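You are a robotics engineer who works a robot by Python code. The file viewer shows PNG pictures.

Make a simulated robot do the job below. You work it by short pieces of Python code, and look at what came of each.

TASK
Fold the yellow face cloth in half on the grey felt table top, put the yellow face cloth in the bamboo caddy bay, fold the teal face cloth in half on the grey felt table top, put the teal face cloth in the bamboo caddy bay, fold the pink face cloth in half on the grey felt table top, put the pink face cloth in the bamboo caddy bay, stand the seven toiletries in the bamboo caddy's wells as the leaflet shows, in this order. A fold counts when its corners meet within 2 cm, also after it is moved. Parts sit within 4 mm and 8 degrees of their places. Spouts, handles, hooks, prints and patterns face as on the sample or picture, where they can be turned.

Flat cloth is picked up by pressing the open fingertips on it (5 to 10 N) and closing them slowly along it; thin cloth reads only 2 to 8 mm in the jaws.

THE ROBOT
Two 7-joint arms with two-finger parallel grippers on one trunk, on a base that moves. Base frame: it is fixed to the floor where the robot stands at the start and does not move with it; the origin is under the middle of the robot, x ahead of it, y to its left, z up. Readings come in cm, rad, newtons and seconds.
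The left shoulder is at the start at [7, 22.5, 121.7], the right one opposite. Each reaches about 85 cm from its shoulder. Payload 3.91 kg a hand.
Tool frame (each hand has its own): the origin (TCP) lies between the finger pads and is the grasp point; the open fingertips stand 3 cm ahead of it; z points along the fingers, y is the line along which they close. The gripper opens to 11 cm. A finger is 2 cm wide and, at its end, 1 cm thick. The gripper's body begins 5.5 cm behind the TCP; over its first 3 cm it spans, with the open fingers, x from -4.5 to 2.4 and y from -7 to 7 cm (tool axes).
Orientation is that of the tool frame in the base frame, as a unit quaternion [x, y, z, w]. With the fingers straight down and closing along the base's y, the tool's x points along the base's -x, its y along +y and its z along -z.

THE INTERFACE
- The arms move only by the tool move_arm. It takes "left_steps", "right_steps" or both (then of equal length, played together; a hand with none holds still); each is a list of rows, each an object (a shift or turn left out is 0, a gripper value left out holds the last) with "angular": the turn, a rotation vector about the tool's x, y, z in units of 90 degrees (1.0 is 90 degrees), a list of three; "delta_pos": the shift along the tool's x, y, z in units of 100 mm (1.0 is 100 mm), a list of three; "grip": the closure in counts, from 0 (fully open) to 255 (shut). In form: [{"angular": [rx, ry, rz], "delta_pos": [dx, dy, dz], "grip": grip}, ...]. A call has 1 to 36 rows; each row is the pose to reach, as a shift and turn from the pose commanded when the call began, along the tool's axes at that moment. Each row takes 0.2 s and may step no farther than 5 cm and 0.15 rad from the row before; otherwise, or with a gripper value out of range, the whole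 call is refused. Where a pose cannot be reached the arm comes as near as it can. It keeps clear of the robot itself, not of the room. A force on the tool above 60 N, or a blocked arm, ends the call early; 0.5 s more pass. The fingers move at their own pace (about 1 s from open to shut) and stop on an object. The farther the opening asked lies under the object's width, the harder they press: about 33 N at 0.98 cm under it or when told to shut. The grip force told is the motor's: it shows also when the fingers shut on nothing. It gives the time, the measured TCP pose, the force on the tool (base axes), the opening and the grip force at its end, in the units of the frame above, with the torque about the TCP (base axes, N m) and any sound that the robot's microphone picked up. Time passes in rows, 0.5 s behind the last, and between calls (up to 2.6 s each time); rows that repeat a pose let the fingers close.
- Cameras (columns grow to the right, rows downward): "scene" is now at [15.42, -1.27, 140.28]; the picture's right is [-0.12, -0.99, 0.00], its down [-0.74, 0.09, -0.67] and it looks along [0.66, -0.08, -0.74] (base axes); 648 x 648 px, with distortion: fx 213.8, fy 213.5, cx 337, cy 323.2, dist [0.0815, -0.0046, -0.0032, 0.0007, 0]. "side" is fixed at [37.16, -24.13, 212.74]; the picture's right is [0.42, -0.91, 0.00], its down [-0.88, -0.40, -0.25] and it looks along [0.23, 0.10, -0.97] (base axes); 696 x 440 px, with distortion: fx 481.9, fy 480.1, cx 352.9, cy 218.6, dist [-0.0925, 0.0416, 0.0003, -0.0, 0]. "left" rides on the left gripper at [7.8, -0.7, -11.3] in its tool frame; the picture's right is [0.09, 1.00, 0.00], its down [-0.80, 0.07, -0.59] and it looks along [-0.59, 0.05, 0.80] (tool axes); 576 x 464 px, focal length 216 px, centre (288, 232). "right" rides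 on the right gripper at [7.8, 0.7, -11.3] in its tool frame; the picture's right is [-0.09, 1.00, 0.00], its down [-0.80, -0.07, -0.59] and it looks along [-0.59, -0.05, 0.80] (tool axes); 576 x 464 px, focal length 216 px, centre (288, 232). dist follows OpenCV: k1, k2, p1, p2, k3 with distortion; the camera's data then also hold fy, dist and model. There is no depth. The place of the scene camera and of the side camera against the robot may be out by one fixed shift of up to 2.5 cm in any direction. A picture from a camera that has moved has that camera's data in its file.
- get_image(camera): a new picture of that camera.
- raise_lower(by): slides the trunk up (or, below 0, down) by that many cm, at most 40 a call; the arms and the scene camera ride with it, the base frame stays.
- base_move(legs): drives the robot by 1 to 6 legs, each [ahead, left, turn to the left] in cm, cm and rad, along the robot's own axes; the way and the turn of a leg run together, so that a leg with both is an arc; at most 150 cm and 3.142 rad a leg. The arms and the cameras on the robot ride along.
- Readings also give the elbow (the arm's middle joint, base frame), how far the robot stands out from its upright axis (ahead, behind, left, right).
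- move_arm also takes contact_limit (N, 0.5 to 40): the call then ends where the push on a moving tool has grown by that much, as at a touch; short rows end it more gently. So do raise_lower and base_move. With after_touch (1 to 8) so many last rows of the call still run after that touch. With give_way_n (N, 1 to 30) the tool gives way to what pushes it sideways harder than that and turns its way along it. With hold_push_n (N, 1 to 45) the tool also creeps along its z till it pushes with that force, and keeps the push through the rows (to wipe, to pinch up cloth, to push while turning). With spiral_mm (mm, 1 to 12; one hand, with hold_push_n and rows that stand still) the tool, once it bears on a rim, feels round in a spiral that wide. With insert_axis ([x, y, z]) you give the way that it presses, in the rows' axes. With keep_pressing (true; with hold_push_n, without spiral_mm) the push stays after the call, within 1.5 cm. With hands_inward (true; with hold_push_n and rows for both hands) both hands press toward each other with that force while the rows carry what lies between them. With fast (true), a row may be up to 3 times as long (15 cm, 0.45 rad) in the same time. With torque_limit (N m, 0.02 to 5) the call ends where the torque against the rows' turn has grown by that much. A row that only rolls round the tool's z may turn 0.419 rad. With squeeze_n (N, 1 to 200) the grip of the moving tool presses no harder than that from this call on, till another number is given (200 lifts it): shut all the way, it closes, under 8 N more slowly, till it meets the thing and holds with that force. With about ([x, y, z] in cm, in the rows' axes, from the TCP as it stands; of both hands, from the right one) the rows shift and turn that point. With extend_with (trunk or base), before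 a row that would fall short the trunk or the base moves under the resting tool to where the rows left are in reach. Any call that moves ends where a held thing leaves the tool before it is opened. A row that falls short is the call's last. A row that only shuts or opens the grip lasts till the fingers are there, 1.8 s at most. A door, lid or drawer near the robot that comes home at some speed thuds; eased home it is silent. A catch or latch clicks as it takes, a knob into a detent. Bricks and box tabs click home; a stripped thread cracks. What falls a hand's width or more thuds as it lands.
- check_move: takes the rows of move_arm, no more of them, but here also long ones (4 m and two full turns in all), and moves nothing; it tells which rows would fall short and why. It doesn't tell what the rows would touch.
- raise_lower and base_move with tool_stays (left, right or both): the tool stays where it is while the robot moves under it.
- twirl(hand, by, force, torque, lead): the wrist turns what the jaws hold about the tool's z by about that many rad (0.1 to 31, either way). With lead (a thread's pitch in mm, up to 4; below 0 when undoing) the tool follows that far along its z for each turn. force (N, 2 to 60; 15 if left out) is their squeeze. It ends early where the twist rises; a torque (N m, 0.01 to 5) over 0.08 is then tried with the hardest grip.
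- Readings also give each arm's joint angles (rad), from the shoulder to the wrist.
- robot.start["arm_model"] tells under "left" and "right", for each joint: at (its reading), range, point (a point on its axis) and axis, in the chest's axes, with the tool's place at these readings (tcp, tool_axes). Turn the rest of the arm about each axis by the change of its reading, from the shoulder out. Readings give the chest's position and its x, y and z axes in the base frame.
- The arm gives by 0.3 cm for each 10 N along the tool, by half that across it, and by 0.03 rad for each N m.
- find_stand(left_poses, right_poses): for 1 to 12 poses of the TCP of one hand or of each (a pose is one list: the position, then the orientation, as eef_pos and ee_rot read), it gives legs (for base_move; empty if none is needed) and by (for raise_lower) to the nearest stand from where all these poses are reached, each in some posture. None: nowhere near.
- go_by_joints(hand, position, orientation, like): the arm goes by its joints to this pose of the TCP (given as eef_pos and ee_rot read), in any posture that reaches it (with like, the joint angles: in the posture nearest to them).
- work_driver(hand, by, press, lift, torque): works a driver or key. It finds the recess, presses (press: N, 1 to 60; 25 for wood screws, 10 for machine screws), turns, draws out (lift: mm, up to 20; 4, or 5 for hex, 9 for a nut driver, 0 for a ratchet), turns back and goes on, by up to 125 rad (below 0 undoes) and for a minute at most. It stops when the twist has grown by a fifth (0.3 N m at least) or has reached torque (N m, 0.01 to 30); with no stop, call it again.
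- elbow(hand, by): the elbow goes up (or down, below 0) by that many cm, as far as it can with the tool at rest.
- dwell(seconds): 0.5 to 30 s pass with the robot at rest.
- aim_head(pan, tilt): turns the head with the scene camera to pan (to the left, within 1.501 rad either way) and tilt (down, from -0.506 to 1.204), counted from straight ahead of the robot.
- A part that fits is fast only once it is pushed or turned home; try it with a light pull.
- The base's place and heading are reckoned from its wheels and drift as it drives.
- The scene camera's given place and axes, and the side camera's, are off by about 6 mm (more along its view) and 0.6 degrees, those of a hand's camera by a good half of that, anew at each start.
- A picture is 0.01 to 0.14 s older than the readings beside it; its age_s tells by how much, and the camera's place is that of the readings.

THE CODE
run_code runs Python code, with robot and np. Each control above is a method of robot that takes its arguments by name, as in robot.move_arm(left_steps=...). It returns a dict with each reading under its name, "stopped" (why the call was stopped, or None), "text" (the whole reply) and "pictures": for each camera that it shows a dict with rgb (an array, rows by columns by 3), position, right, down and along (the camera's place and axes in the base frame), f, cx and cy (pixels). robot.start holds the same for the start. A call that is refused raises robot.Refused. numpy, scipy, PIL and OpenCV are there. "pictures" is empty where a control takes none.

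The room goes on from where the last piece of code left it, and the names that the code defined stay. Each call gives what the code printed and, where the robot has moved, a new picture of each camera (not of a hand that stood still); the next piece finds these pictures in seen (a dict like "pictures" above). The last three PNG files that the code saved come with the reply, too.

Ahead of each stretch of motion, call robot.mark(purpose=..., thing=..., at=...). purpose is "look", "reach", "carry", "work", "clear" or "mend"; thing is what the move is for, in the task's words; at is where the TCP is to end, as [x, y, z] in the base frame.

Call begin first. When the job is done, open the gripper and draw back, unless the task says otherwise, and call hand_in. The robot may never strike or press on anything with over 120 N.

Request:
begin()

```text
The code runs in /workdir/runs/start0.
clock: 0.0
left_eef_pos: [55.37, 19.13, 117.73]
left_ee_rot: [0.0, 1.0, 0.0, 0.0]
left_contact_force: [0.0, 0.0, 0.0]
left_ft_torque: [0.0, 0.0, 0.0]
left_finger_gap: 11.0
left_grasp_force: 0.1
left_joint angles: [2.463, 0.29, -2.405, 1.326, -1.358, 0.925, 2.335]
left_elbow: [26.4, 29.8, 143.4]
right_eef_pos: [38.05, -22.97, 109.97]
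right_ee_rot: [0.001, 1.0, -0.001, 0.0]
right_contact_force: [0.0, 0.0, 0.0]
right_ft_torque: [0.0, 0.0, 0.0]
right_finger_gap: 11.0
right_grasp_force: 0.1
right_joint angles: [-0.295, 2.4, 0.607, 2.232, -1.127, 0.688, 2.779]
right_elbow: [15.2, -41.9, 143.1]
trunk travel left (down, up): [-71.2, 22.8]
robot x, y, heading: [0.02, -0.1, -0.001]
stands out: [61.0, 26.0, 38.0, 50.0]
chest position: [0.46, -0.06, 121.63]
chest axes: [[1.0, 0.0, -0.0038], [0.0, 1.0, 0.0005], [0.0038, -0.0005, 1.0]]
head pan, tilt: [-0.122, 0.836]
at 0 s; pictures: scene, right, left, side
```

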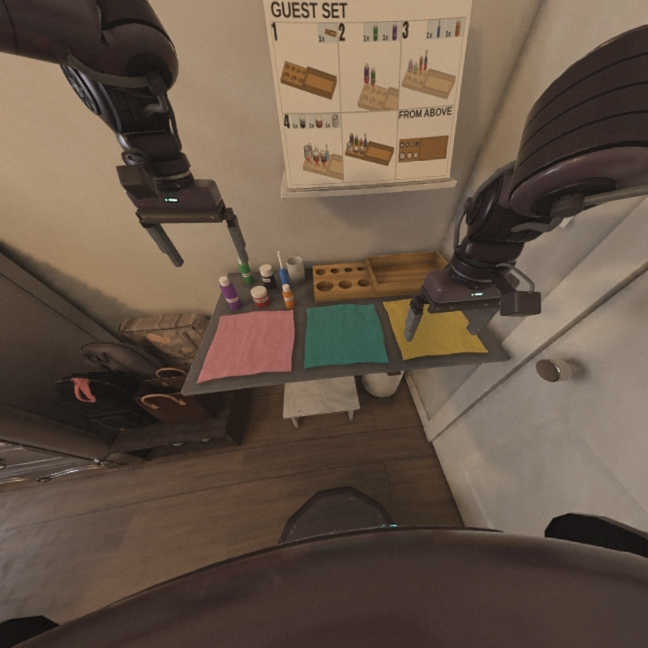

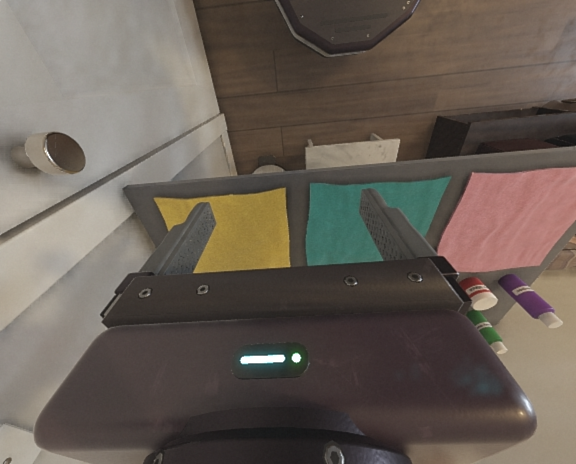

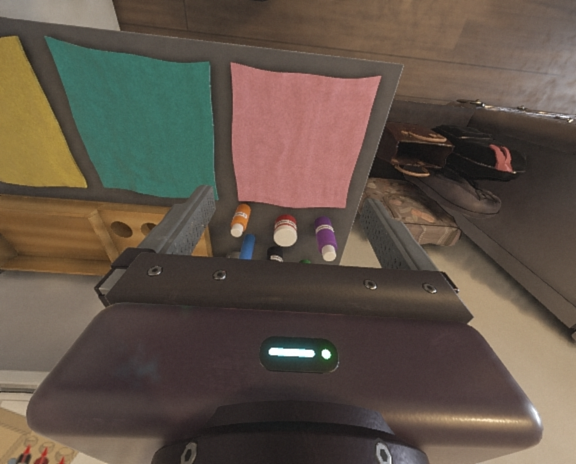

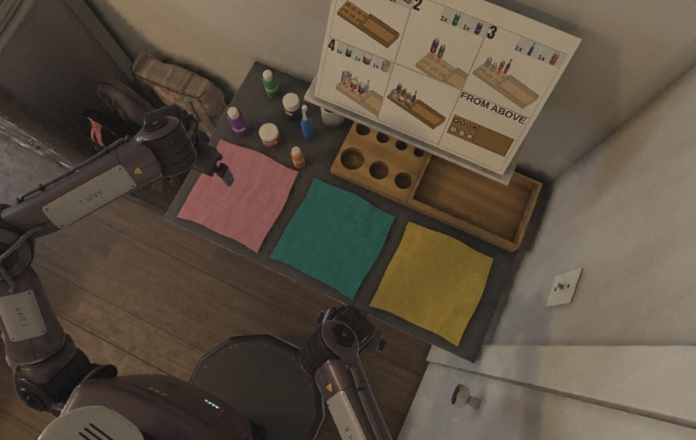

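```python
import cv2, os
from PIL import Image
print(robot.start.keys())
P=robot.start['pictures']
for k,v in P.items():
    print(k,{a:(b if a!='rgb' else b.shape) for a,b in v.items()})
def crop(img,box,s,name):
    x0,y0,x1,y1=box
    c=cv2.resize(img[y0:y1,x0:x1],None,fx=s,fy=s,interpolation=cv2.INTER_CUBIC)
    Image.fromarray(c).save(name)
crop(P['scene']['rgb'],(255,0,480,200),5,'a.png')
crop(P['side']['rgb'],(290,0,590,190),4,'b.png')
crop(P['scene']['rgb'],(180,230,520,400),4,'c.png')
print(robot.start['arm_model'])
print(os.getcwd(),os.listdir('.'))
```

```text
dict_keys(['stopped', 'text', 'clock', 'left_eef_pos', 'left_ee_rot', 'left_contact_force', 'left_ft_torque', 'left_finger_gap', 'left_grasp_force', 'left_joint angles', 'left_elbow', 'right_eef_pos', 'right_ee_rot', 'right_contact_force', 'right_ft_torque', 'right_finger_gap', 'right_grasp_force', 'right_joint angles', 'right_elbow', 'trunk travel left (down, up)', 'robot x, y, heading', 'stands out', 'chest position', 'chest axes', 'head pan, tilt', 'pictures', 'arm_model'])
scene {'position': array([ 15.42,  -1.27, 140.28]), 'right': array([-0.1211, -0.9926,  0.    ]), 'down': array([-0.7391,  0.0902, -0.6675]), 'along': array([ 0.6626, -0.0808, -0.7446]), 'f': 213.8, 'cx': 337.0, 'cy': 323.2, 'fy': 213.5, 'dist': array([ 0.0815, -0.0046, -0.0032,  0.0007,  0.    ]), 'model': 'radial', 'age_s': 0.055, 'rgb': (648, 648, 3)}
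right {'position': array([ 30.24, -22.22, 121.35]), 'right': array([ 0.0887,  0.996 , -0.0015]), 'down': array([ 0.8014, -0.0705,  0.5939]), 'along': array([ 0.5915, -0.0539, -0.8044]), 'f': 215.5, 'cx': 288.0, 'cy': 232.0, 'age_s': 0.054, 'rgb': (464, 576, 3)}
left {'position': array([ 47.54,  18.46, 129.1 ]), 'right': array([-8.870e-02,  9.961e-01,  3.000e-04]), 'down': array([0.8014, 0.0712, 0.5938]), 'along': array([ 0.5915,  0.0529, -0.8045]), 'f': 215.5, 'cx': 288.0, 'cy': 232.0, 'age_s': 0.037, 'rgb': (464, 576, 3)}
side {'position': array([ 37.16, -24.13, 212.74]), 'right': array([ 0.4167, -0.909 ,  0.    ]), 'down': array([-0.8803, -0.4035, -0.2496]), 'along': array([ 0.2269,  0.104 , -0.9684]), 'f': 481.9, 'cx': 352.9, 'cy': 218.6, 'fy': 480.1, 'dist': array([-0.0925,  0.0416,  0.0003, -0.    ,  0.    ]), 'model': 'radial', 'age_s': 0.083, 'rgb': (440, 696, 3)}
{'left': {'at': [2.46336, 0.2906, -2.40541, 1.32593, -1.35734, 0.92572, 2.33508], 'range': [[-1.15192, 2.96706], [-0.40143, 2.56563], [-2.56563, 2.56563], [0.03491, 2.51327], [-1.46608, 1.46608], [-2.00713, 2.00713], [-3.00197, 3.00197]], 'point': [[6.54, 15.56, 0.04], [6.54, 22.56, 0.03], [11.92, 25.14, 6.77], [25.88, 29.88, 21.86], [50.17, 14.94, 20.0], [54.35, 19.26, 15.51], [54.38, 19.25, 10.01]], 'axis': [[0.0, -1.0, 0.0005], [-0.7811, 0.0003, 0.6244], [-0.5982, -0.2868, -0.7482], [0.3919, 0.7097, -0.5854], [-0.4109, -0.4343, -0.8016], [-0.7214, 0.6924, -0.0053], [-0.0068, 0.0006, 1.0]], 'slides': [False, False, False, False, False, False, False], 'tcp': [54.48, 19.25, -3.48], 'tool_axes': [[-1.0, 0.0005, -0.0068], [0.0005, 1.0, -0.0006], [0.0068, -0.0006, -1.0]]}, 'right': {'at': [-0.29496, 2.40053, 0.60703, 2.23175, -1.12766, 0.68696, 2.77944], 'range': [[-1.15192, 2.96706], [-0.40143, 2.56563], [-2.56563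, 2.56563], [0.03491, 2.51327], [-1.46608, 1.46608], [-2.00713, 2.00713], [-3.00197, 3.00197]], 'point': [[6.54, -15.44, 0.05], [6.54, -22.44, 0.06], [8.45, -28.51, 6.42], [14.69, -41.84, 21.53], [32.6, -21.11, 13.43], [37.09, -22.82, 7.66], [37.13, -22.83, 2.16]], 'axis': [[0.0, -1.0, 0.0005], [-0.9579, 0.0001, 0.287], [0.2118, -0.6747, 0.7071], [-0.3872, 0.6063, 0.6945], [0.7181, -0.2742, 0.6397], [0.3564, 0.9343, 0.0004], [0.0069, -0.0022, -1.0]], 'slides': [False, False, False, False, False, False, False], 'tcp': [37.22, -22.86, -11.33], 'tool_axes': [[-1.0, 0.0022, -0.0069], [0.0022, 1.0, -0.0022], [0.0069, -0.0022, -1.0]]}}
/workdir/runs/start0 ['now.json', '.link', '.new', 'a.png', '.mark', 'c.png', '.shown', 'printed.txt', 'pics', 'b.png']
at 0 s; pictures: a.png, b.png, c.png
```

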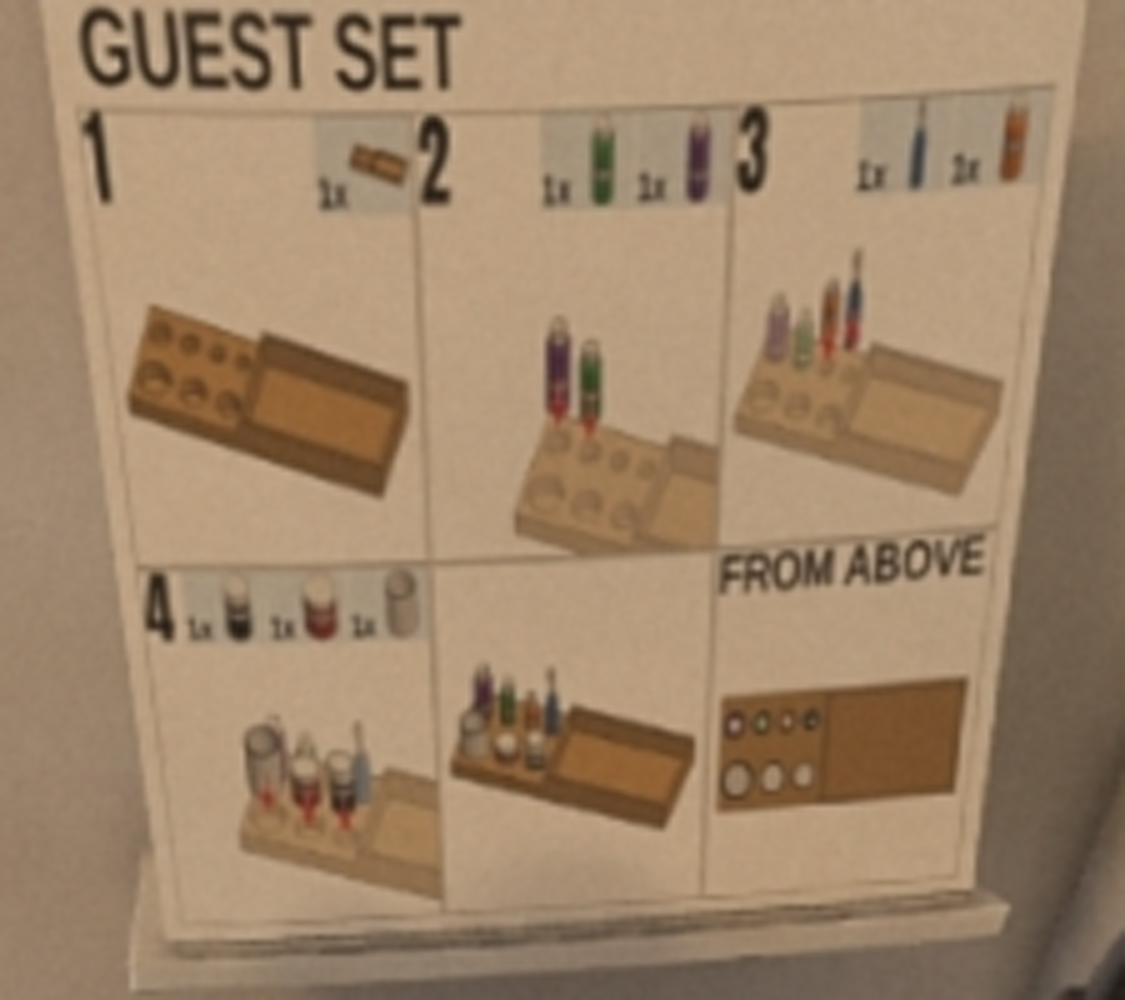

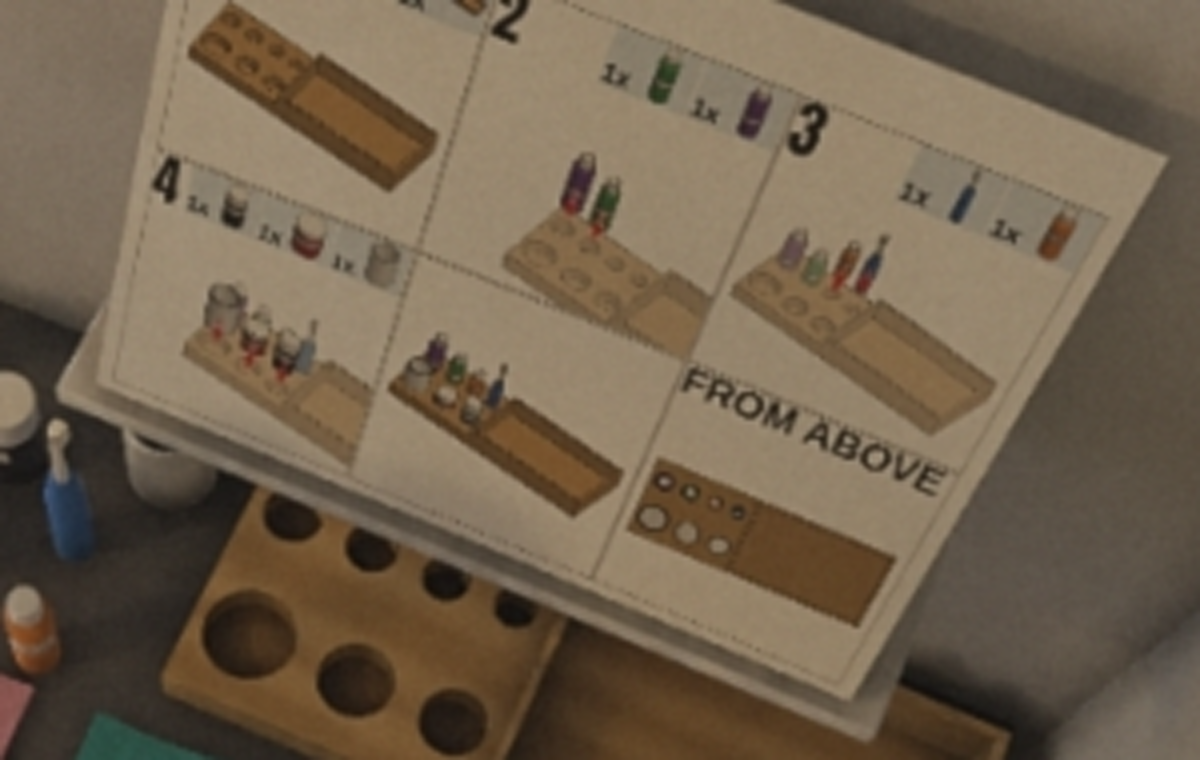

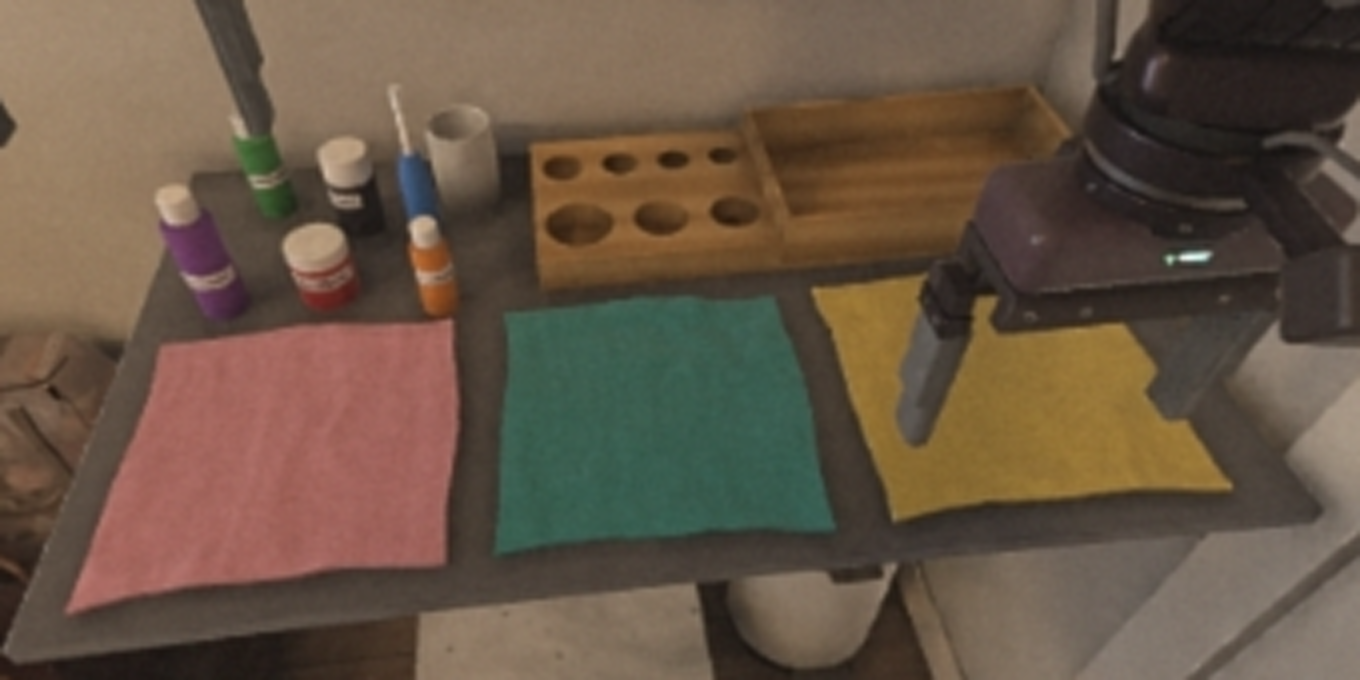

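```python
from scipy.spatial.transform import Rotation as Rot
from scipy.optimize import least_squares
np.set_printoptions(precision=2,suppress=True,linewidth=160)
def KD(c):
    K=np.array([[c['f'],0,c['cx']],[0,c.get('fy',c['f']),c['cy']],[0,0,1.]])
    D=np.array(c.get('dist',np.zeros(5)),float)
    return K,D
def RC(c):
    R=np.array([c['right'],c['down'],c['along']],float)
    U,_,Vt=np.linalg.svd(R); return U@Vt
def ray(c,uv):
    K,D=KD(c)
    n=cv2.undistortPointsIter(np.array([[uv]],float),K,D,None,None,(3,100,1e-10))[0,0]
    d=RC(c).T@np.array([n[0],n[1],1.]); return np.array(c['position'],float),d/np.linalg.norm(d)
def proj(c,p):
    K,D=KD(c); p=np.atleast_2d(np.array(p,float))
    q=(p-c['position'])@RC(c).T
    uv,_=cv2.projectPoints(q,np.zeros(3),np.zeros(3),K,D); return uv[:,0,:].squeeze()
def onz(c,uv,z):
    o,d=ray(c,uv); return o+d*(z-o[2])/d[2]
def tri(obs):
    A=np.zeros((3,3));b=np.zeros(3)
    rs=[ray(c,uv) for c,uv in obs]
    for o,d in rs:
        M=np.eye(3)-np.outer(d,d);A+=M;b+=M@o
    p=np.linalg.solve(A,b)
    return p,[round(float(np.linalg.norm(np.cross(p-o,d))),2) for o,d in rs]
def gcrop(img,box,s,name,step=10,gain=1.0,pts=None):
    x0,y0,x1,y1=box
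    c=cv2.resize(img[y0:y1,x0:x1],None,fx=s,fy=s,interpolation=cv2.INTER_CUBIC)
    c=np.clip(c.astype(float)*gain,0,255).astype(np.uint8)
    for x in range((x0//step+1)*step,x1,step):
        X=int((x-x0+.5)*s); cv2.line(c,(X,0),(X,8),(255,255,0),1)
        if x%(2*step)==0: cv2.putText(c,str(x),(X-12,20),0,.4,(255,255,0),1)
    for y in range((y0//step+1)*step,y1,step):
        Y=int((y-y0+.5)*s); cv2.line(c,(0,Y),(8,Y),(255,255,0),1)
        if y%(2*step)==0: cv2.putText(c,str(y),(10,Y+4),0,.4,(255,255,0),1)
    if pts is not None:
        for p in np.atleast_2d(pts):
            cv2.circle(c,(int((p[0]-x0+.5)*s),int((p[1]-y0+.5)*s)),2,(0,255,255),-1)
    Image.fromarray(c).save(name)
S0=P
gcrop(P['side']['rgb'],(150,50,560,380),3,'a.png',gain=1.5)
gcrop(P['left']['rgb'],(0,0,420,290),3,'b.png')
gcrop(P['right']['rgb'],(110,140,576,370),3,'c.png')
```

```text
at 0 s; pictures: a.png, b.png, c.png
```

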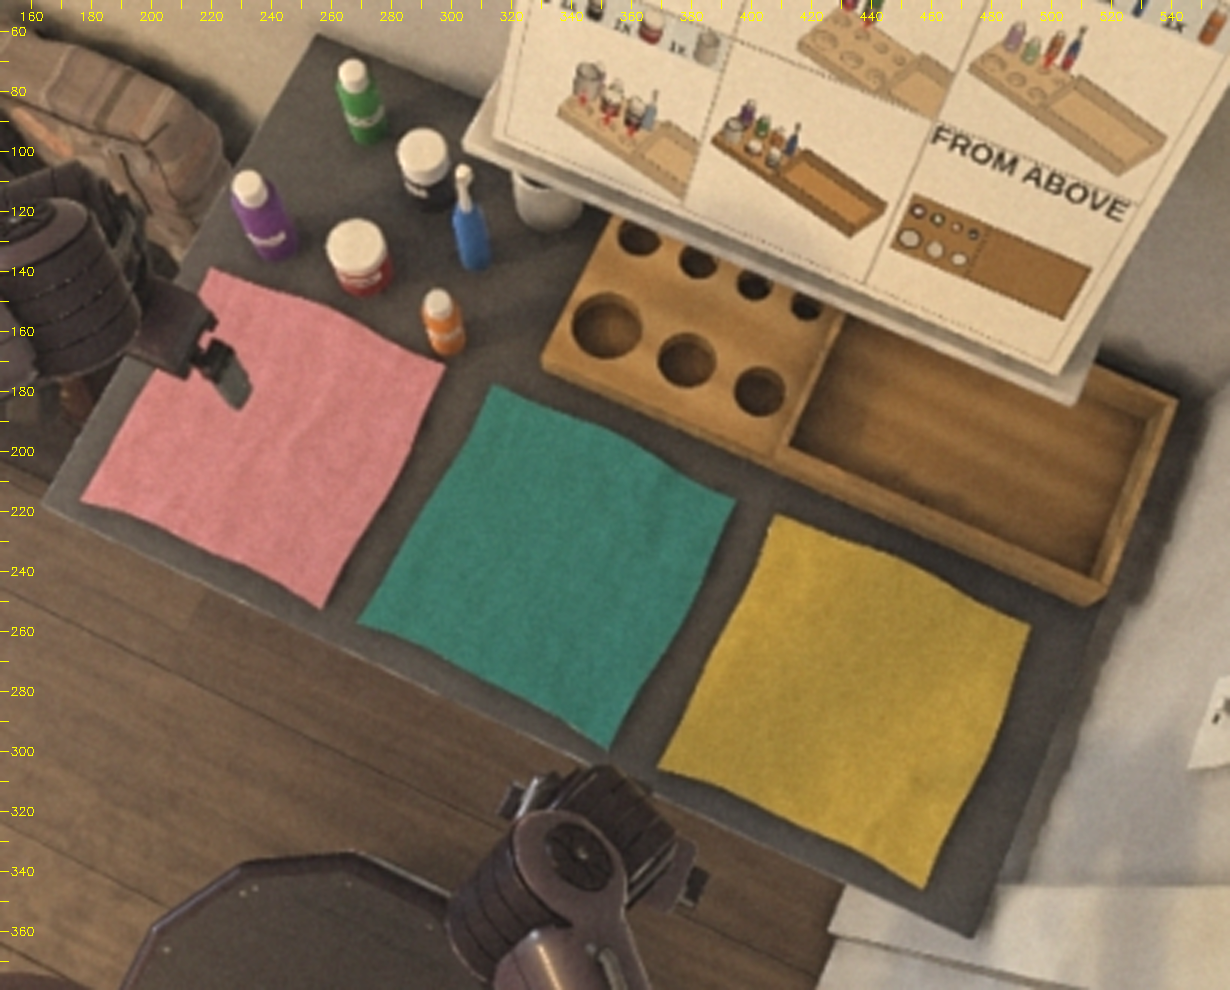

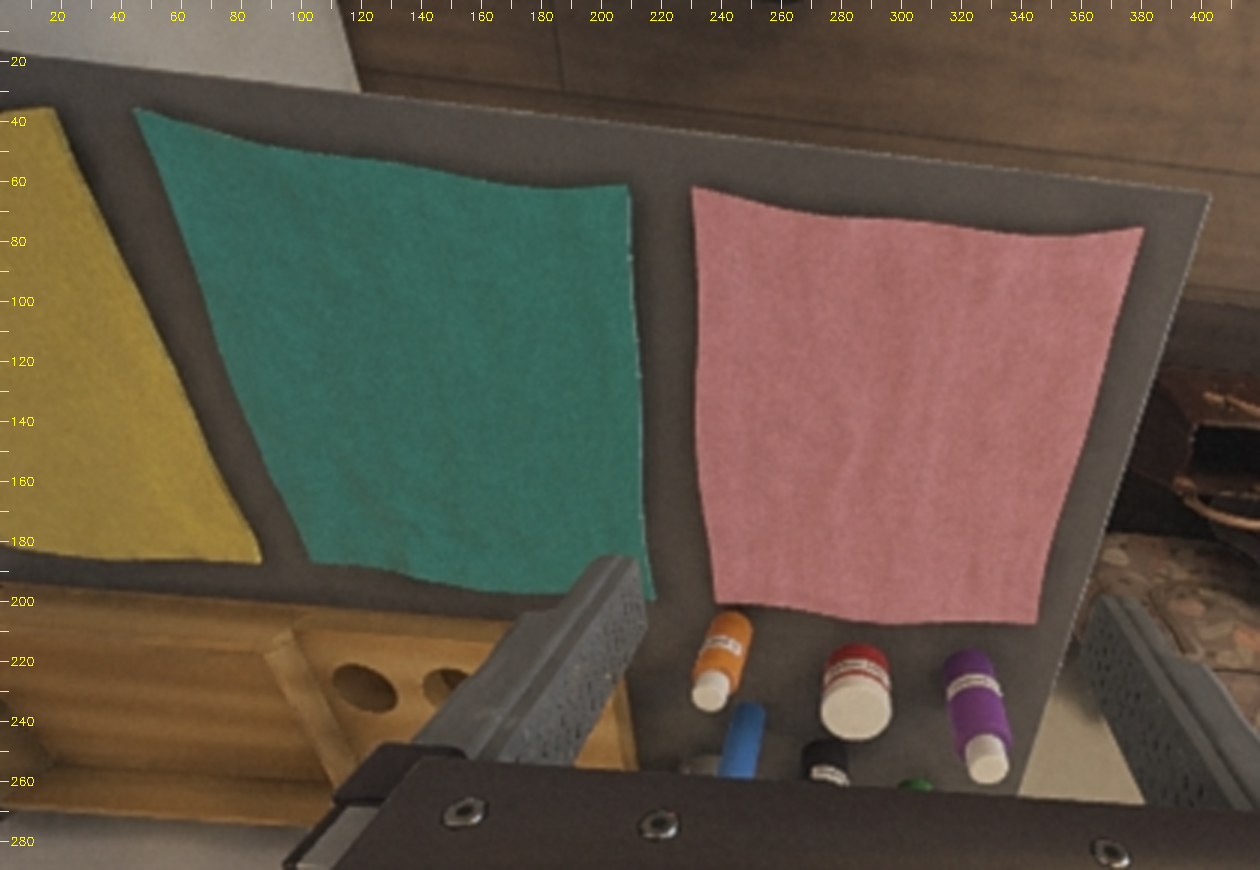

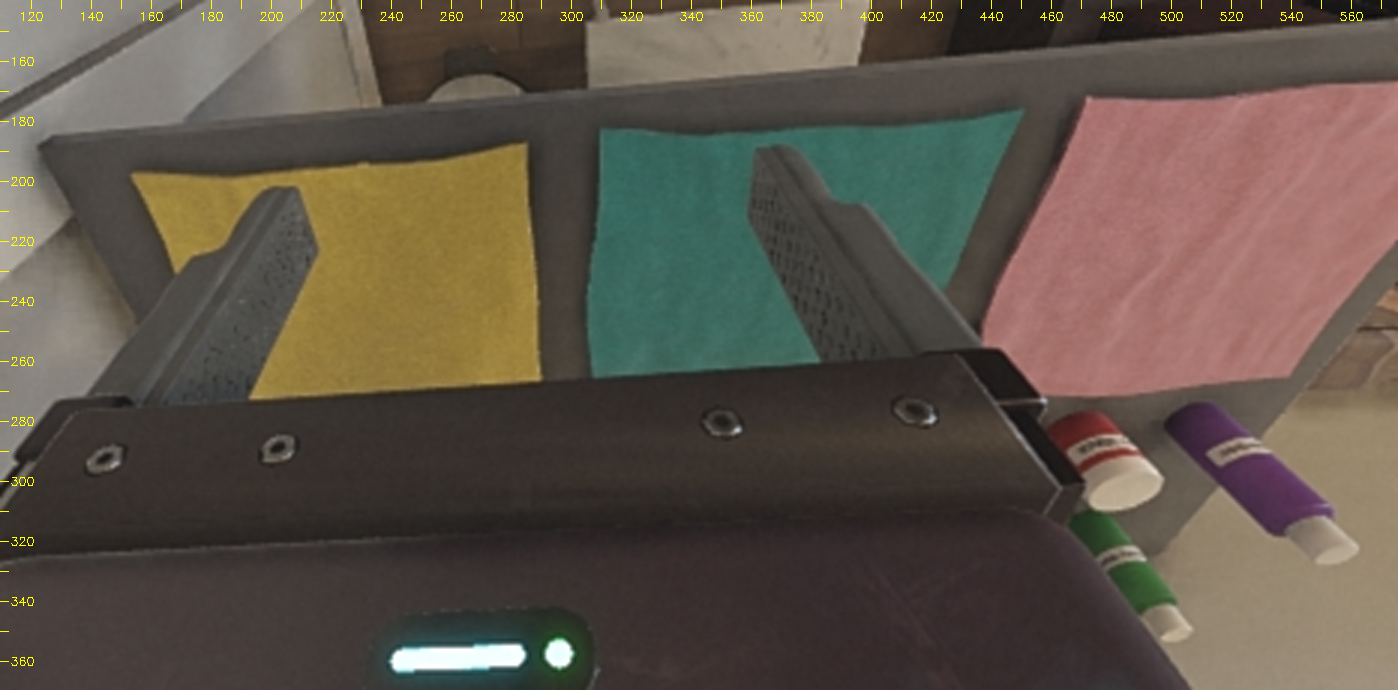

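```python
def uvc(box,s): return lambda X,Y:(box[0]+X/s-.5,box[1]+Y/s-.5)
sd=uvc((150,50),3); lf=uvc((0,0),3); rt=uvc((110,140),3); sc=uvc((180,230),4)
OBS={
'pFL':dict(side=sd(211,268),left=lf(1036,623),right=rt(1291,376),scene=sc(160,346)),
'pFR':dict(side=sd(445,366),left=lf(717,602),scene=sc(453,320)),
'pNR':dict(side=sd(322,608),left=lf(692,186),right=rt(1087,96),scene=sc(445,565)),
'pNL':dict(side=sd(80,499),left=lf(1144,228),scene=sc(67,613)),
'tFL':dict(side=sd(493,385),left=lf(655,600),scene=sc(504,313)),
'tFR':dict(side=sd(736,500),left=lf(311,562),scene=sc(775,297)),
'tNR':dict(side=sd(608,750),left=lf(133,107),right=rt(601,128),scene=sc(835,529)),
'tNL':dict(side=sd(357,622),left=lf(628,185),right=rt(1024,108),scene=sc(496,554)),
'yFL':dict(side=sd(776,514),left=lf(262,563),scene=sc(812,288)),
'yNR':dict(side=sd(924,888),right=rt(131,173),scene=sc(1233,489)),
'yNL':dict(side=sd(657,767),left=lf(53,108),right=rt(527,143),scene=sc(895,521)),
'TNL':dict(side=sd(44,507),left=lf(1211,195),scene=sc(5,655)),
'TFL':dict(side=sd(317,34),scene=sc(193,174)),
}
for k,o in OBS.items():
    print(k,*tri([(P[c],uv) for c,uv in o.items()]), tri([(P[c],uv) for c,uv in o.items() if c in('left','right')])[0] if 'left' in o and 'right' in o else '')
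def adj(c,x):
    c=dict(c); R=Rot.from_rotvec(x[3:6]).as_matrix()
    c['position']=np.array(c['position'])+x[:3]
    for a in('right','down','along'): c[a]=R@np.array(c[a])
    return c
cams=['scene','side','left','right']; keys=list(OBS)
def res(x):
    r=[]
    for i,cn in enumerate(cams):
        c=adj(P[cn],x[6*i:6*i+6])
        for j,k in enumerate(keys):
            if cn in OBS[k]: r+=list((proj(c,x[24+3*j:27+3*j])-OBS[k][cn])/0.5)
        r+=list(x[6*i:6*i+3]/(1.5 if i<2 else .25))+list(x[6*i+3:6*i+6]/(0.008 if i<2 else 0.005))
    return np.array(r)
x0=np.r_[np.zeros(24),np.concatenate([tri([(P[c],uv) for c,uv in OBS[k].items()])[0] for k in keys])]
s=least_squares(res,x0); print(s.cost)
for i,cn in enumerate(cams): print(cn,s.x[6*i:6*i+3],np.degrees(s.x[6*i+3:6*i+6]))
for j,k in enumerate(keys): print(k,s.x[24+3*j:27+3*j])
ADJ={cn:s.x[6*i:6*i+6] for i,cn in enumerate(cams)}
```

```text
pFL [72.41 33.96 84.82] [0.65, 0.67, 0.36, 0.96] [71.89 34.04 84.72]
pFR [72.77  8.84 85.  ] [0.63, 0.8, 0.91] 
pNR [47.37  8.78 84.86] [0.62, 0.56, 0.52, 0.82] [46.98  8.89 84.29]
pNL [46.99 33.26 86.19] [0.7, 0.46, 0.79] 
tFL [72.98  4.07 85.05] [0.47, 0.81, 0.84] 
tFR [ 72.07 -21.05  85.05] [0.62, 0.84, 0.91] 
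tNR [ 46.67 -19.68  85.  ] [0.39, 0.76, 0.38, 0.96] [ 46.38 -19.64  84.27]
tNL [47.64  5.26 85.02] [0.59, 0.65, 0.46, 0.95] [47.31  5.42 84.38]
yFL [ 72.46 -24.74  85.16] [0.43, 0.93, 0.93] 
yNR [ 46.96 -49.22  85.69] [0.45, 0.66, 0.62] 
yNL [ 47.12 -24.23  84.71] [0.42, 0.9, 0.16, 1.01] [ 46.91 -24.15  84.02]
TNL [45.13 36.71 85.  ] [0.48, 0.38, 0.67] 
TFL [100.28  36.89  84.12] [0.71, 0.71] 
10.258971686560526
scene [-1.08  0.2  -0.92] [ 0.41 -0.24  0.23]
side [-0.53 -0.14 -0.57] [-0.13  0.03  0.07]
left [ 0.1  -0.03  0.09] [-0.22 -0.03  0.1 ]
right [-0.06  0.03 -0.05] [ 0.03  0.17 -0.13]
pFL [71.99 34.   84.54]
pFR [72.47  8.94 84.38]
pNR [47.    8.78 84.34]
pNL [46.62 33.8  84.58]
tFL [72.7   4.14 84.4 ]
tFR [ 71.81 -21.04  84.52]
tNR [ 46.38 -19.76  84.4 ]
tNL [47.31  5.28 84.44]
yFL [ 72.25 -24.78  84.52]
yNR [ 46.83 -49.74  84.06]
yNL [ 46.87 -24.3   84.1 ]
TNL [44.76 37.42 83.27]
TFL [99.56 37.26 83.47]
at 0 s; pictures: none, as the robot has not moved
```

```python
def avg(cam,n=8):
    ims=[robot.get_image(camera=cam)['pictures'][cam] for _ in range(n)]
    c=dict(ims[-1]); c['rgb']=np.mean([i['rgb'] for i in ims],0).round().astype(np.uint8); return c
A0={c:avg(c) for c in cams}
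C0={c:adj(A0[c],ADJ[c]) for c in cams}
gcrop(A0['scene']['rgb'],(300,235,470,320),8,'a.png',step=5,gain=1.4)
gcrop(A0['side']['rgb'],(320,90,560,270),5,'b.png',gain=1.7)
gcrop(A0['scene']['rgb'],(205,240,320,325),11,'c.png',step=5,gain=1.4)
```

```text
at 0 s; pictures: a.png, b.png, c.png
```

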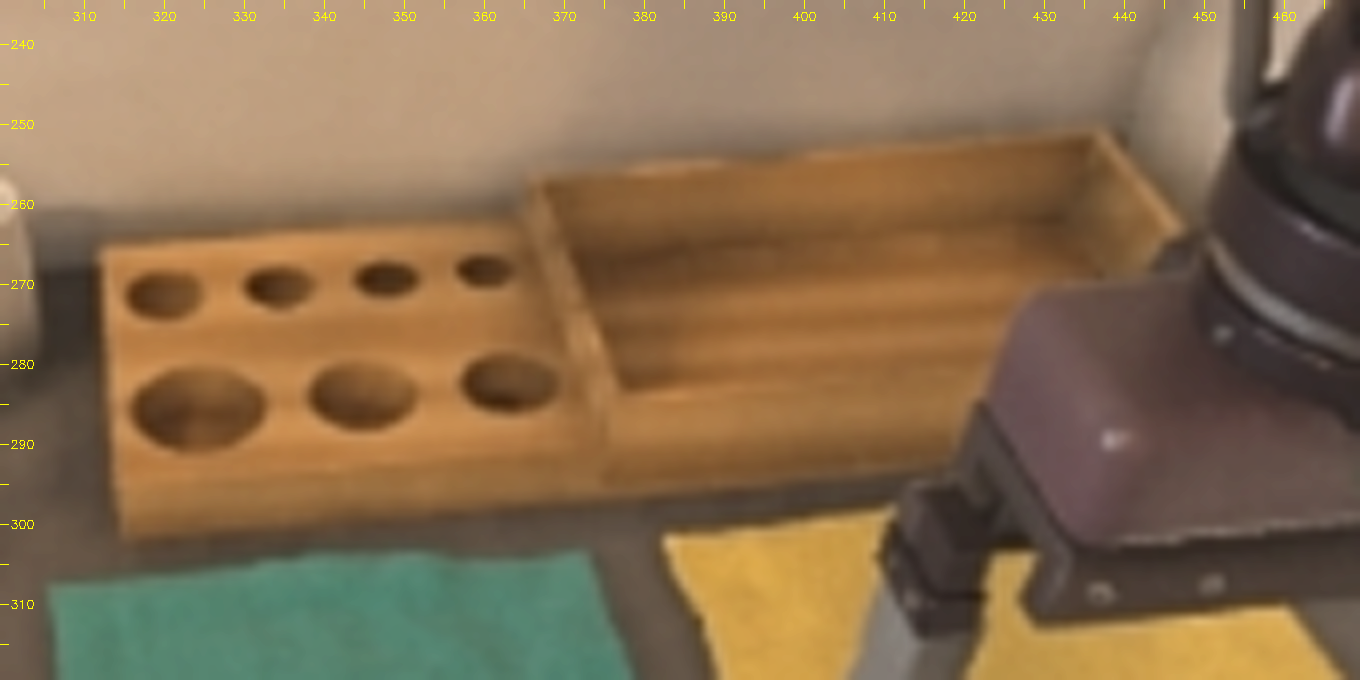

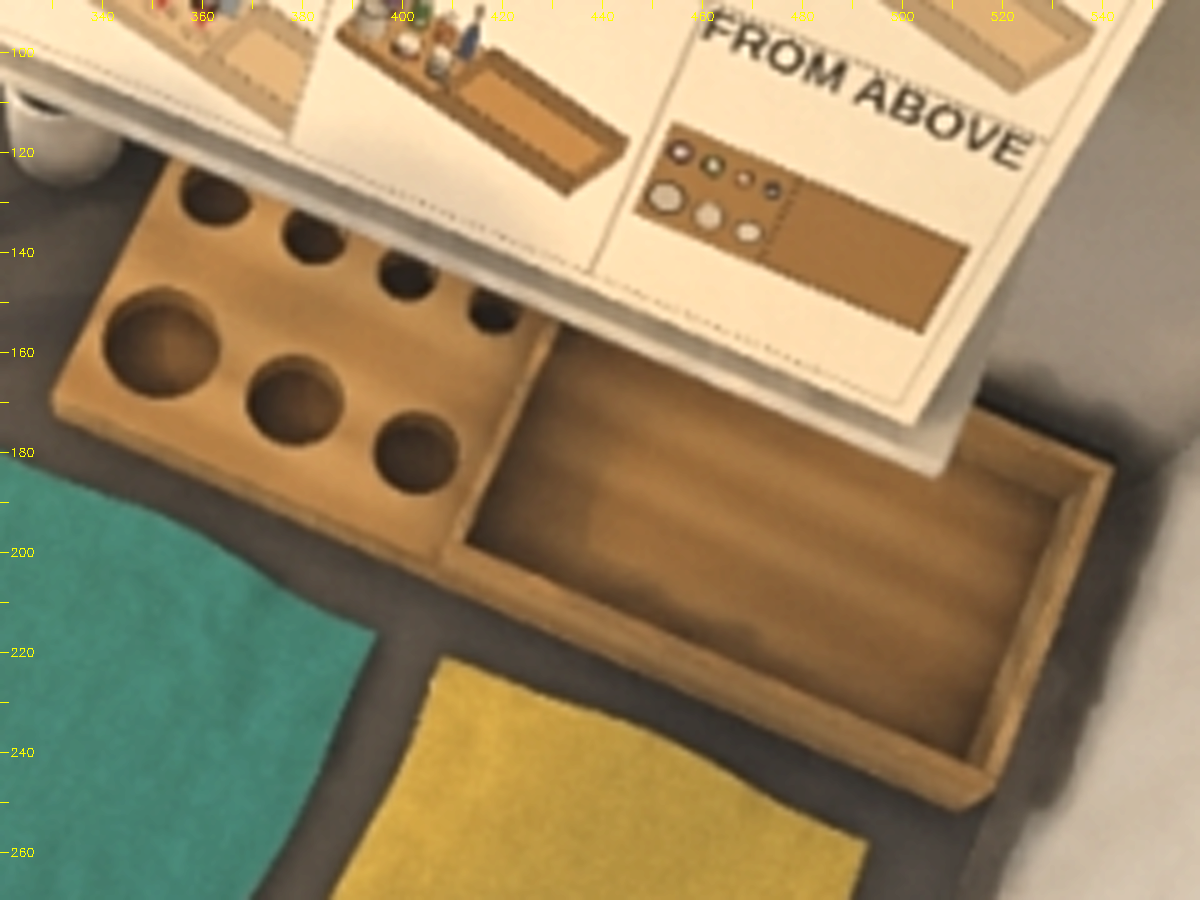

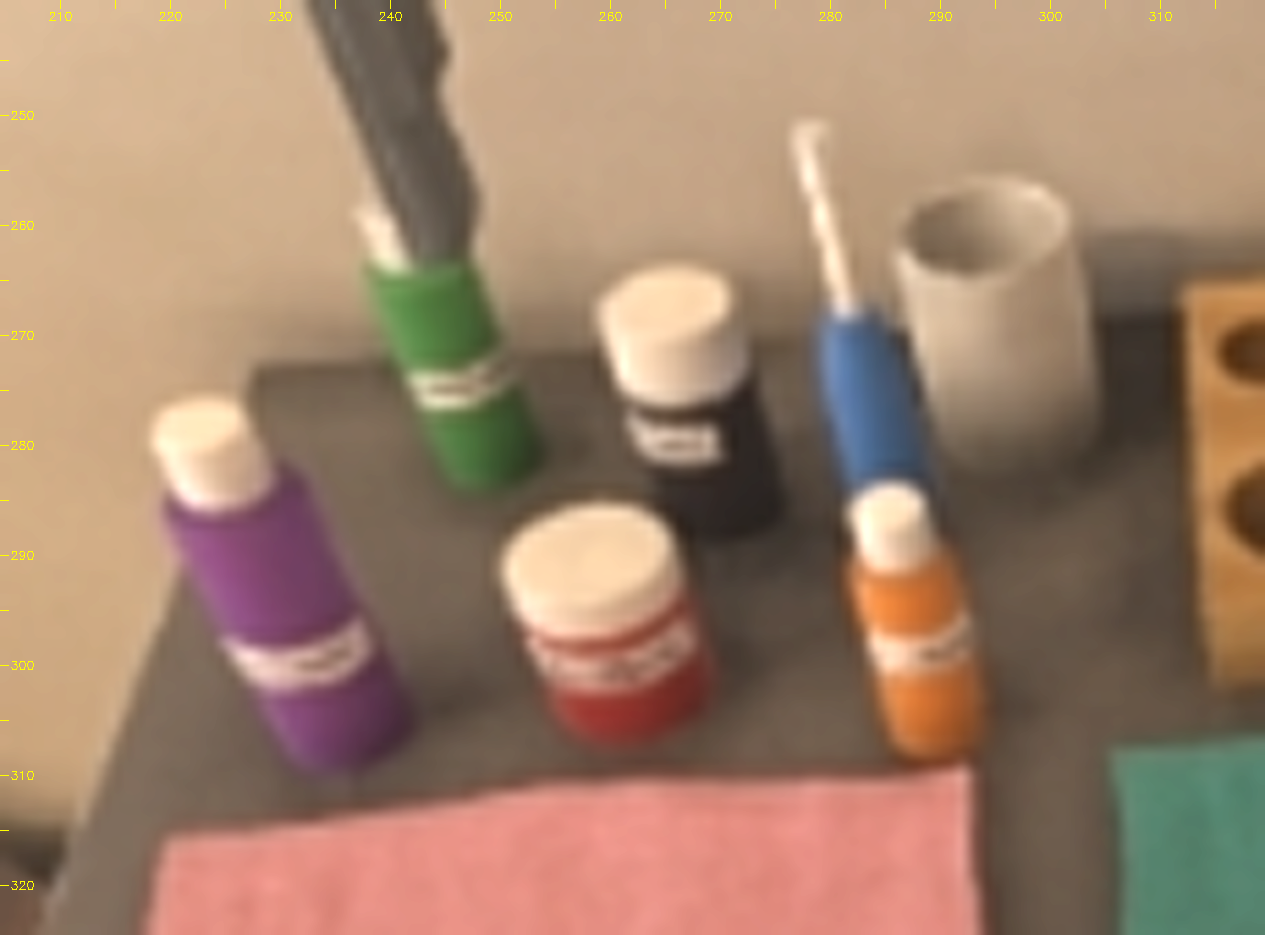

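```python
sc1=uvc((300,235),8); sd1=uvc((320,90),5); sc2=uvc((205,240),11)
def T(name,**o):
    p,e=tri([(C0[c],uv) for c,uv in o.items()]); print(name,p,e); return p
W={}
W['cup']=T('w cup',scene=sc1(198,409),side=sd1(162,342))
W['red']=T('w red',scene=sc1(363,395),side=sd1(295,400))
W['black']=T('w black',scene=sc1(511,383),side=sd1(416,452),left=lf(365,688))
W['purple']=T('w purple',scene=sc1(164,295),side=sd1(215,193))
W['green']=T('w green',scene=sc1(279,287),side=sd1(314,234))
W['orange']=T('w orange',scene=sc1(386,279),side=sd1(407,272))
W['brush']=T('w brush',scene=sc1(486,271),side=sd1(494,308))
T('bay FR top',scene=sc1(1101,131),side=sd1(1114,466))
T('bay NL top inner',scene=sc1(620,391),side=sd1(465,541),left=lf(283,650))
T('block NL top',scene=sc1(116,484),side=sd1(52,400))
for z in (90,91,92):print('bay NR top',onz(C0['side'],sd1(995,790),z),'inner',onz(C0['side'],sd1(987,775),z))
print('bay NR bottom',onz(C0['side'],sd1(960,812),84))
print('block NL bottom',onz(C0['side'],sd1(60,417),84),onz(C0['scene'],sc1(122,541),84))
T('bay floor FR',scene=sc1(1066,216),side=sd1(1060,500))
scl=uvc((255,0),5); sdl=uvc((290,0),4)
T('shelf front L',scene=scl(133,972),side=sdl(57,390))
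T('shelf front R',scene=scl(1008,905),side=sdl(872,733))
T('leaflet BL',scene=scl(165,938),side=sdl(100,380))
T('leaflet BR',scene=scl(975,885),side=sdl(852,698))
T('leaflet grid TR',scene=scl(1053,86),side=sdl(1110,215))
T('purple top',scene=sc2(200,430),side=sd(247,183),left=lf(988,768))
T('red top',scene=sc2(590,555),side=sd(356,248),left=lf(856,713))
T('black top',scene=sc2(665,303),side=sd(423,152))
T('orange top',scene=sc2(889,508),side=sd(437,301),left=lf(709,697))
T('green top',right=rt(1174,630),side=sd(352,72))
T('brush top',scene=sc2(808,128),side=sd(463,171))
for z in (92,93,94,95):print('cup top',onz(C0['scene'],sc2(983,228),z))
print('cup base',onz(C0['side'],sd(549,202),84))
print('wall right', onz(C0['side'],sd(972,937),84))
gcrop(A0['scene']['rgb'],(335,15,465,118),9,'a.png',step=50,gain=1.2)
gcrop(A0['scene']['rgb'],(275,105,455,190),7,'b.png',step=50,gain=1.2)
gcrop(A0['side']['rgb'],(320,0,560,140),6,'c.png',step=50,gain=1.6)
```

```text
w cup [81.59 -3.56 87.  ] [0.02, 0.02]
w red [ 81.49 -11.67  87.13] [0.03, 0.03]
w black [ 81.43 -18.98  87.16] [0.07, 0.1, 0.06]
w purple [90.98 -2.53 87.21] [0.03, 0.03]
w green [91.06 -8.6  87.12] [0.01, 0.01]
w orange [ 91.16 -14.27  87.05] [0.03, 0.03]
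w brush [ 91.18 -19.58  87.06] [0.07, 0.07]
bay FR top [ 96.16 -54.1   89.08] [0.1, 0.1]
bay NL top inner [ 77.64 -23.24  88.48] [0.51, 0.18, 0.47]
block NL top [75.81  0.54 87.53] [0.11, 0.11]
bay NR top [ 76.12 -53.87  90.  ] inner [ 76.7  -53.21  90.  ]
bay NR top [ 75.8  -53.63  91.  ] inner [ 76.37 -52.97  91.  ]
bay NR top [ 75.48 -53.38  92.  ] inner [ 76.04 -52.73  92.  ]
bay NR bottom [ 76.1  -53.97  84.  ]
block NL bottom [76.15  0.28 84.  ] [75.85  0.67 84.  ]
bay floor FR [ 94.9  -53.04  84.86] [0.21, 0.21]
shelf front L [ 78.31   6.14 119.54] [0.14, 0.14]
shelf front R [ 78.13 -40.02 120.01] [0.06, 0.06]
leaflet BL [ 79.33   4.16 120.6 ] [0.04, 0.04]
leaflet BR [ 79.11 -38.35 120.76] [0.1, 0.1]
leaflet grid TR [ 92.93 -37.42 144.09] [0.07, 0.07]
purple top [77.35 29.63 96.04] [0.04, 0.14, 0.1]
red top [77.88 20.22 90.08] [0.04, 0.1, 0.11]
black top [88.03 18.07 92.7 ] [0.04, 0.04]
orange top [75.09  9.98 93.28] [0.02, 0.09, 0.07]
green top [91.98 27.09 94.44] [0.05, 0.05]
brush top [ 84.33  11.26 100.84] [0.04, 0.04]
cup top [92.77  7.48 92.  ]
cup top [91.11  7.29 93.  ]
cup top [89.46  7.11 94.  ]
cup top [87.8   6.93 95.  ]
cup base [92.01  7.49 84.  ]
wall right [ 44.76 -55.09  84.  ]
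at 0 s; pictures: a.png, b.png, c.png
```

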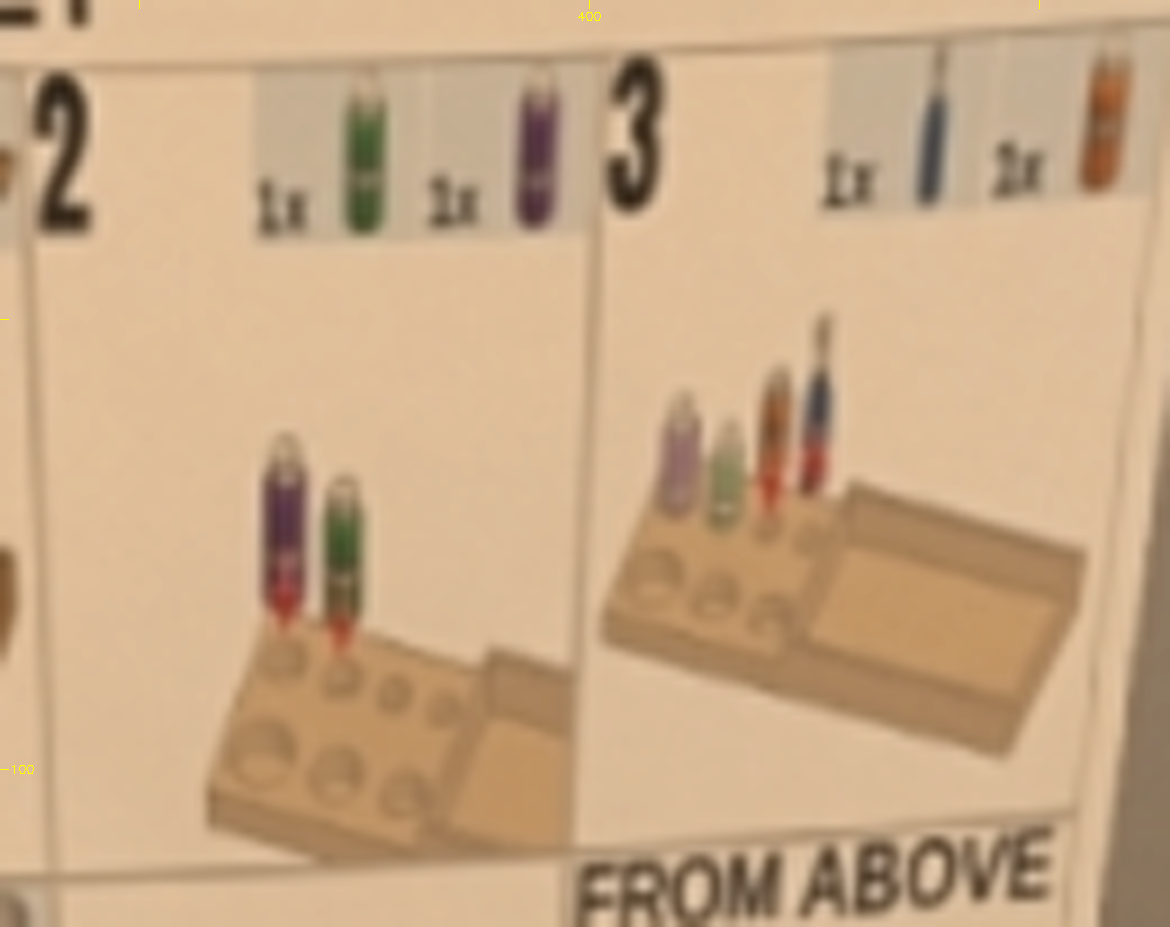

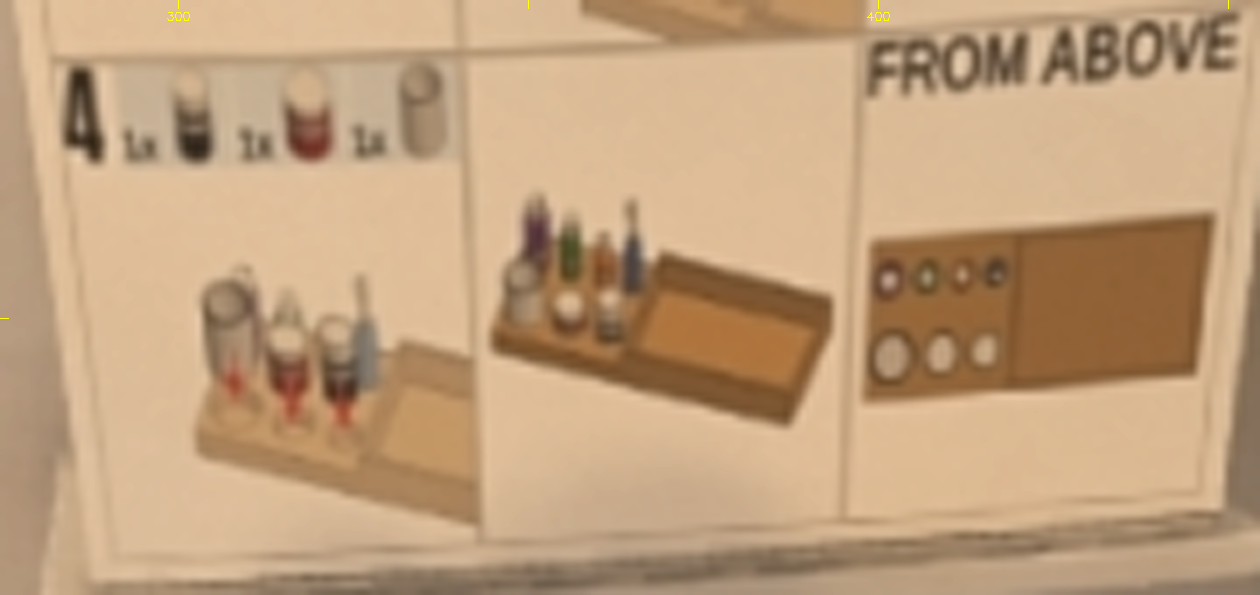

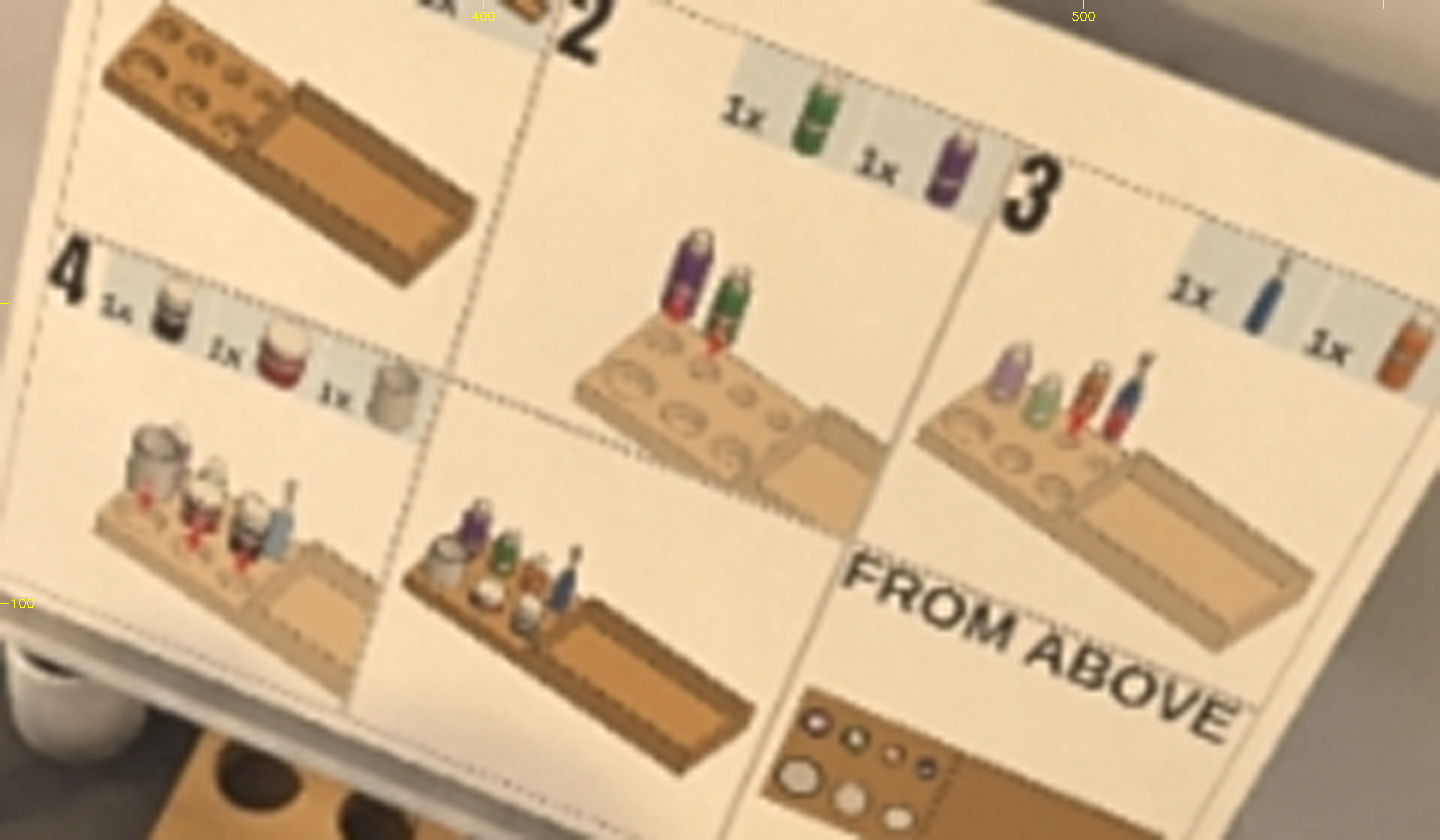

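```python
import time
gcrop(A0['scene']['rgb'],(260,180,648,560),3,'a.png',gain=1.4)
gcrop(A0['side']['rgb'],(150,150,696,440),2,'b.png',gain=1.6)
gcrop(A0['right']['rgb'],(0,0,450,300),3,'c.png',gain=1.2)
print(proj(C0['scene'],A0['right']['position']),proj(C0['scene'],A0['left']['position']))
```

```text
[506.27 308.86] [148.15 194.14]
at 0 s; pictures: a.png, b.png, c.png
```

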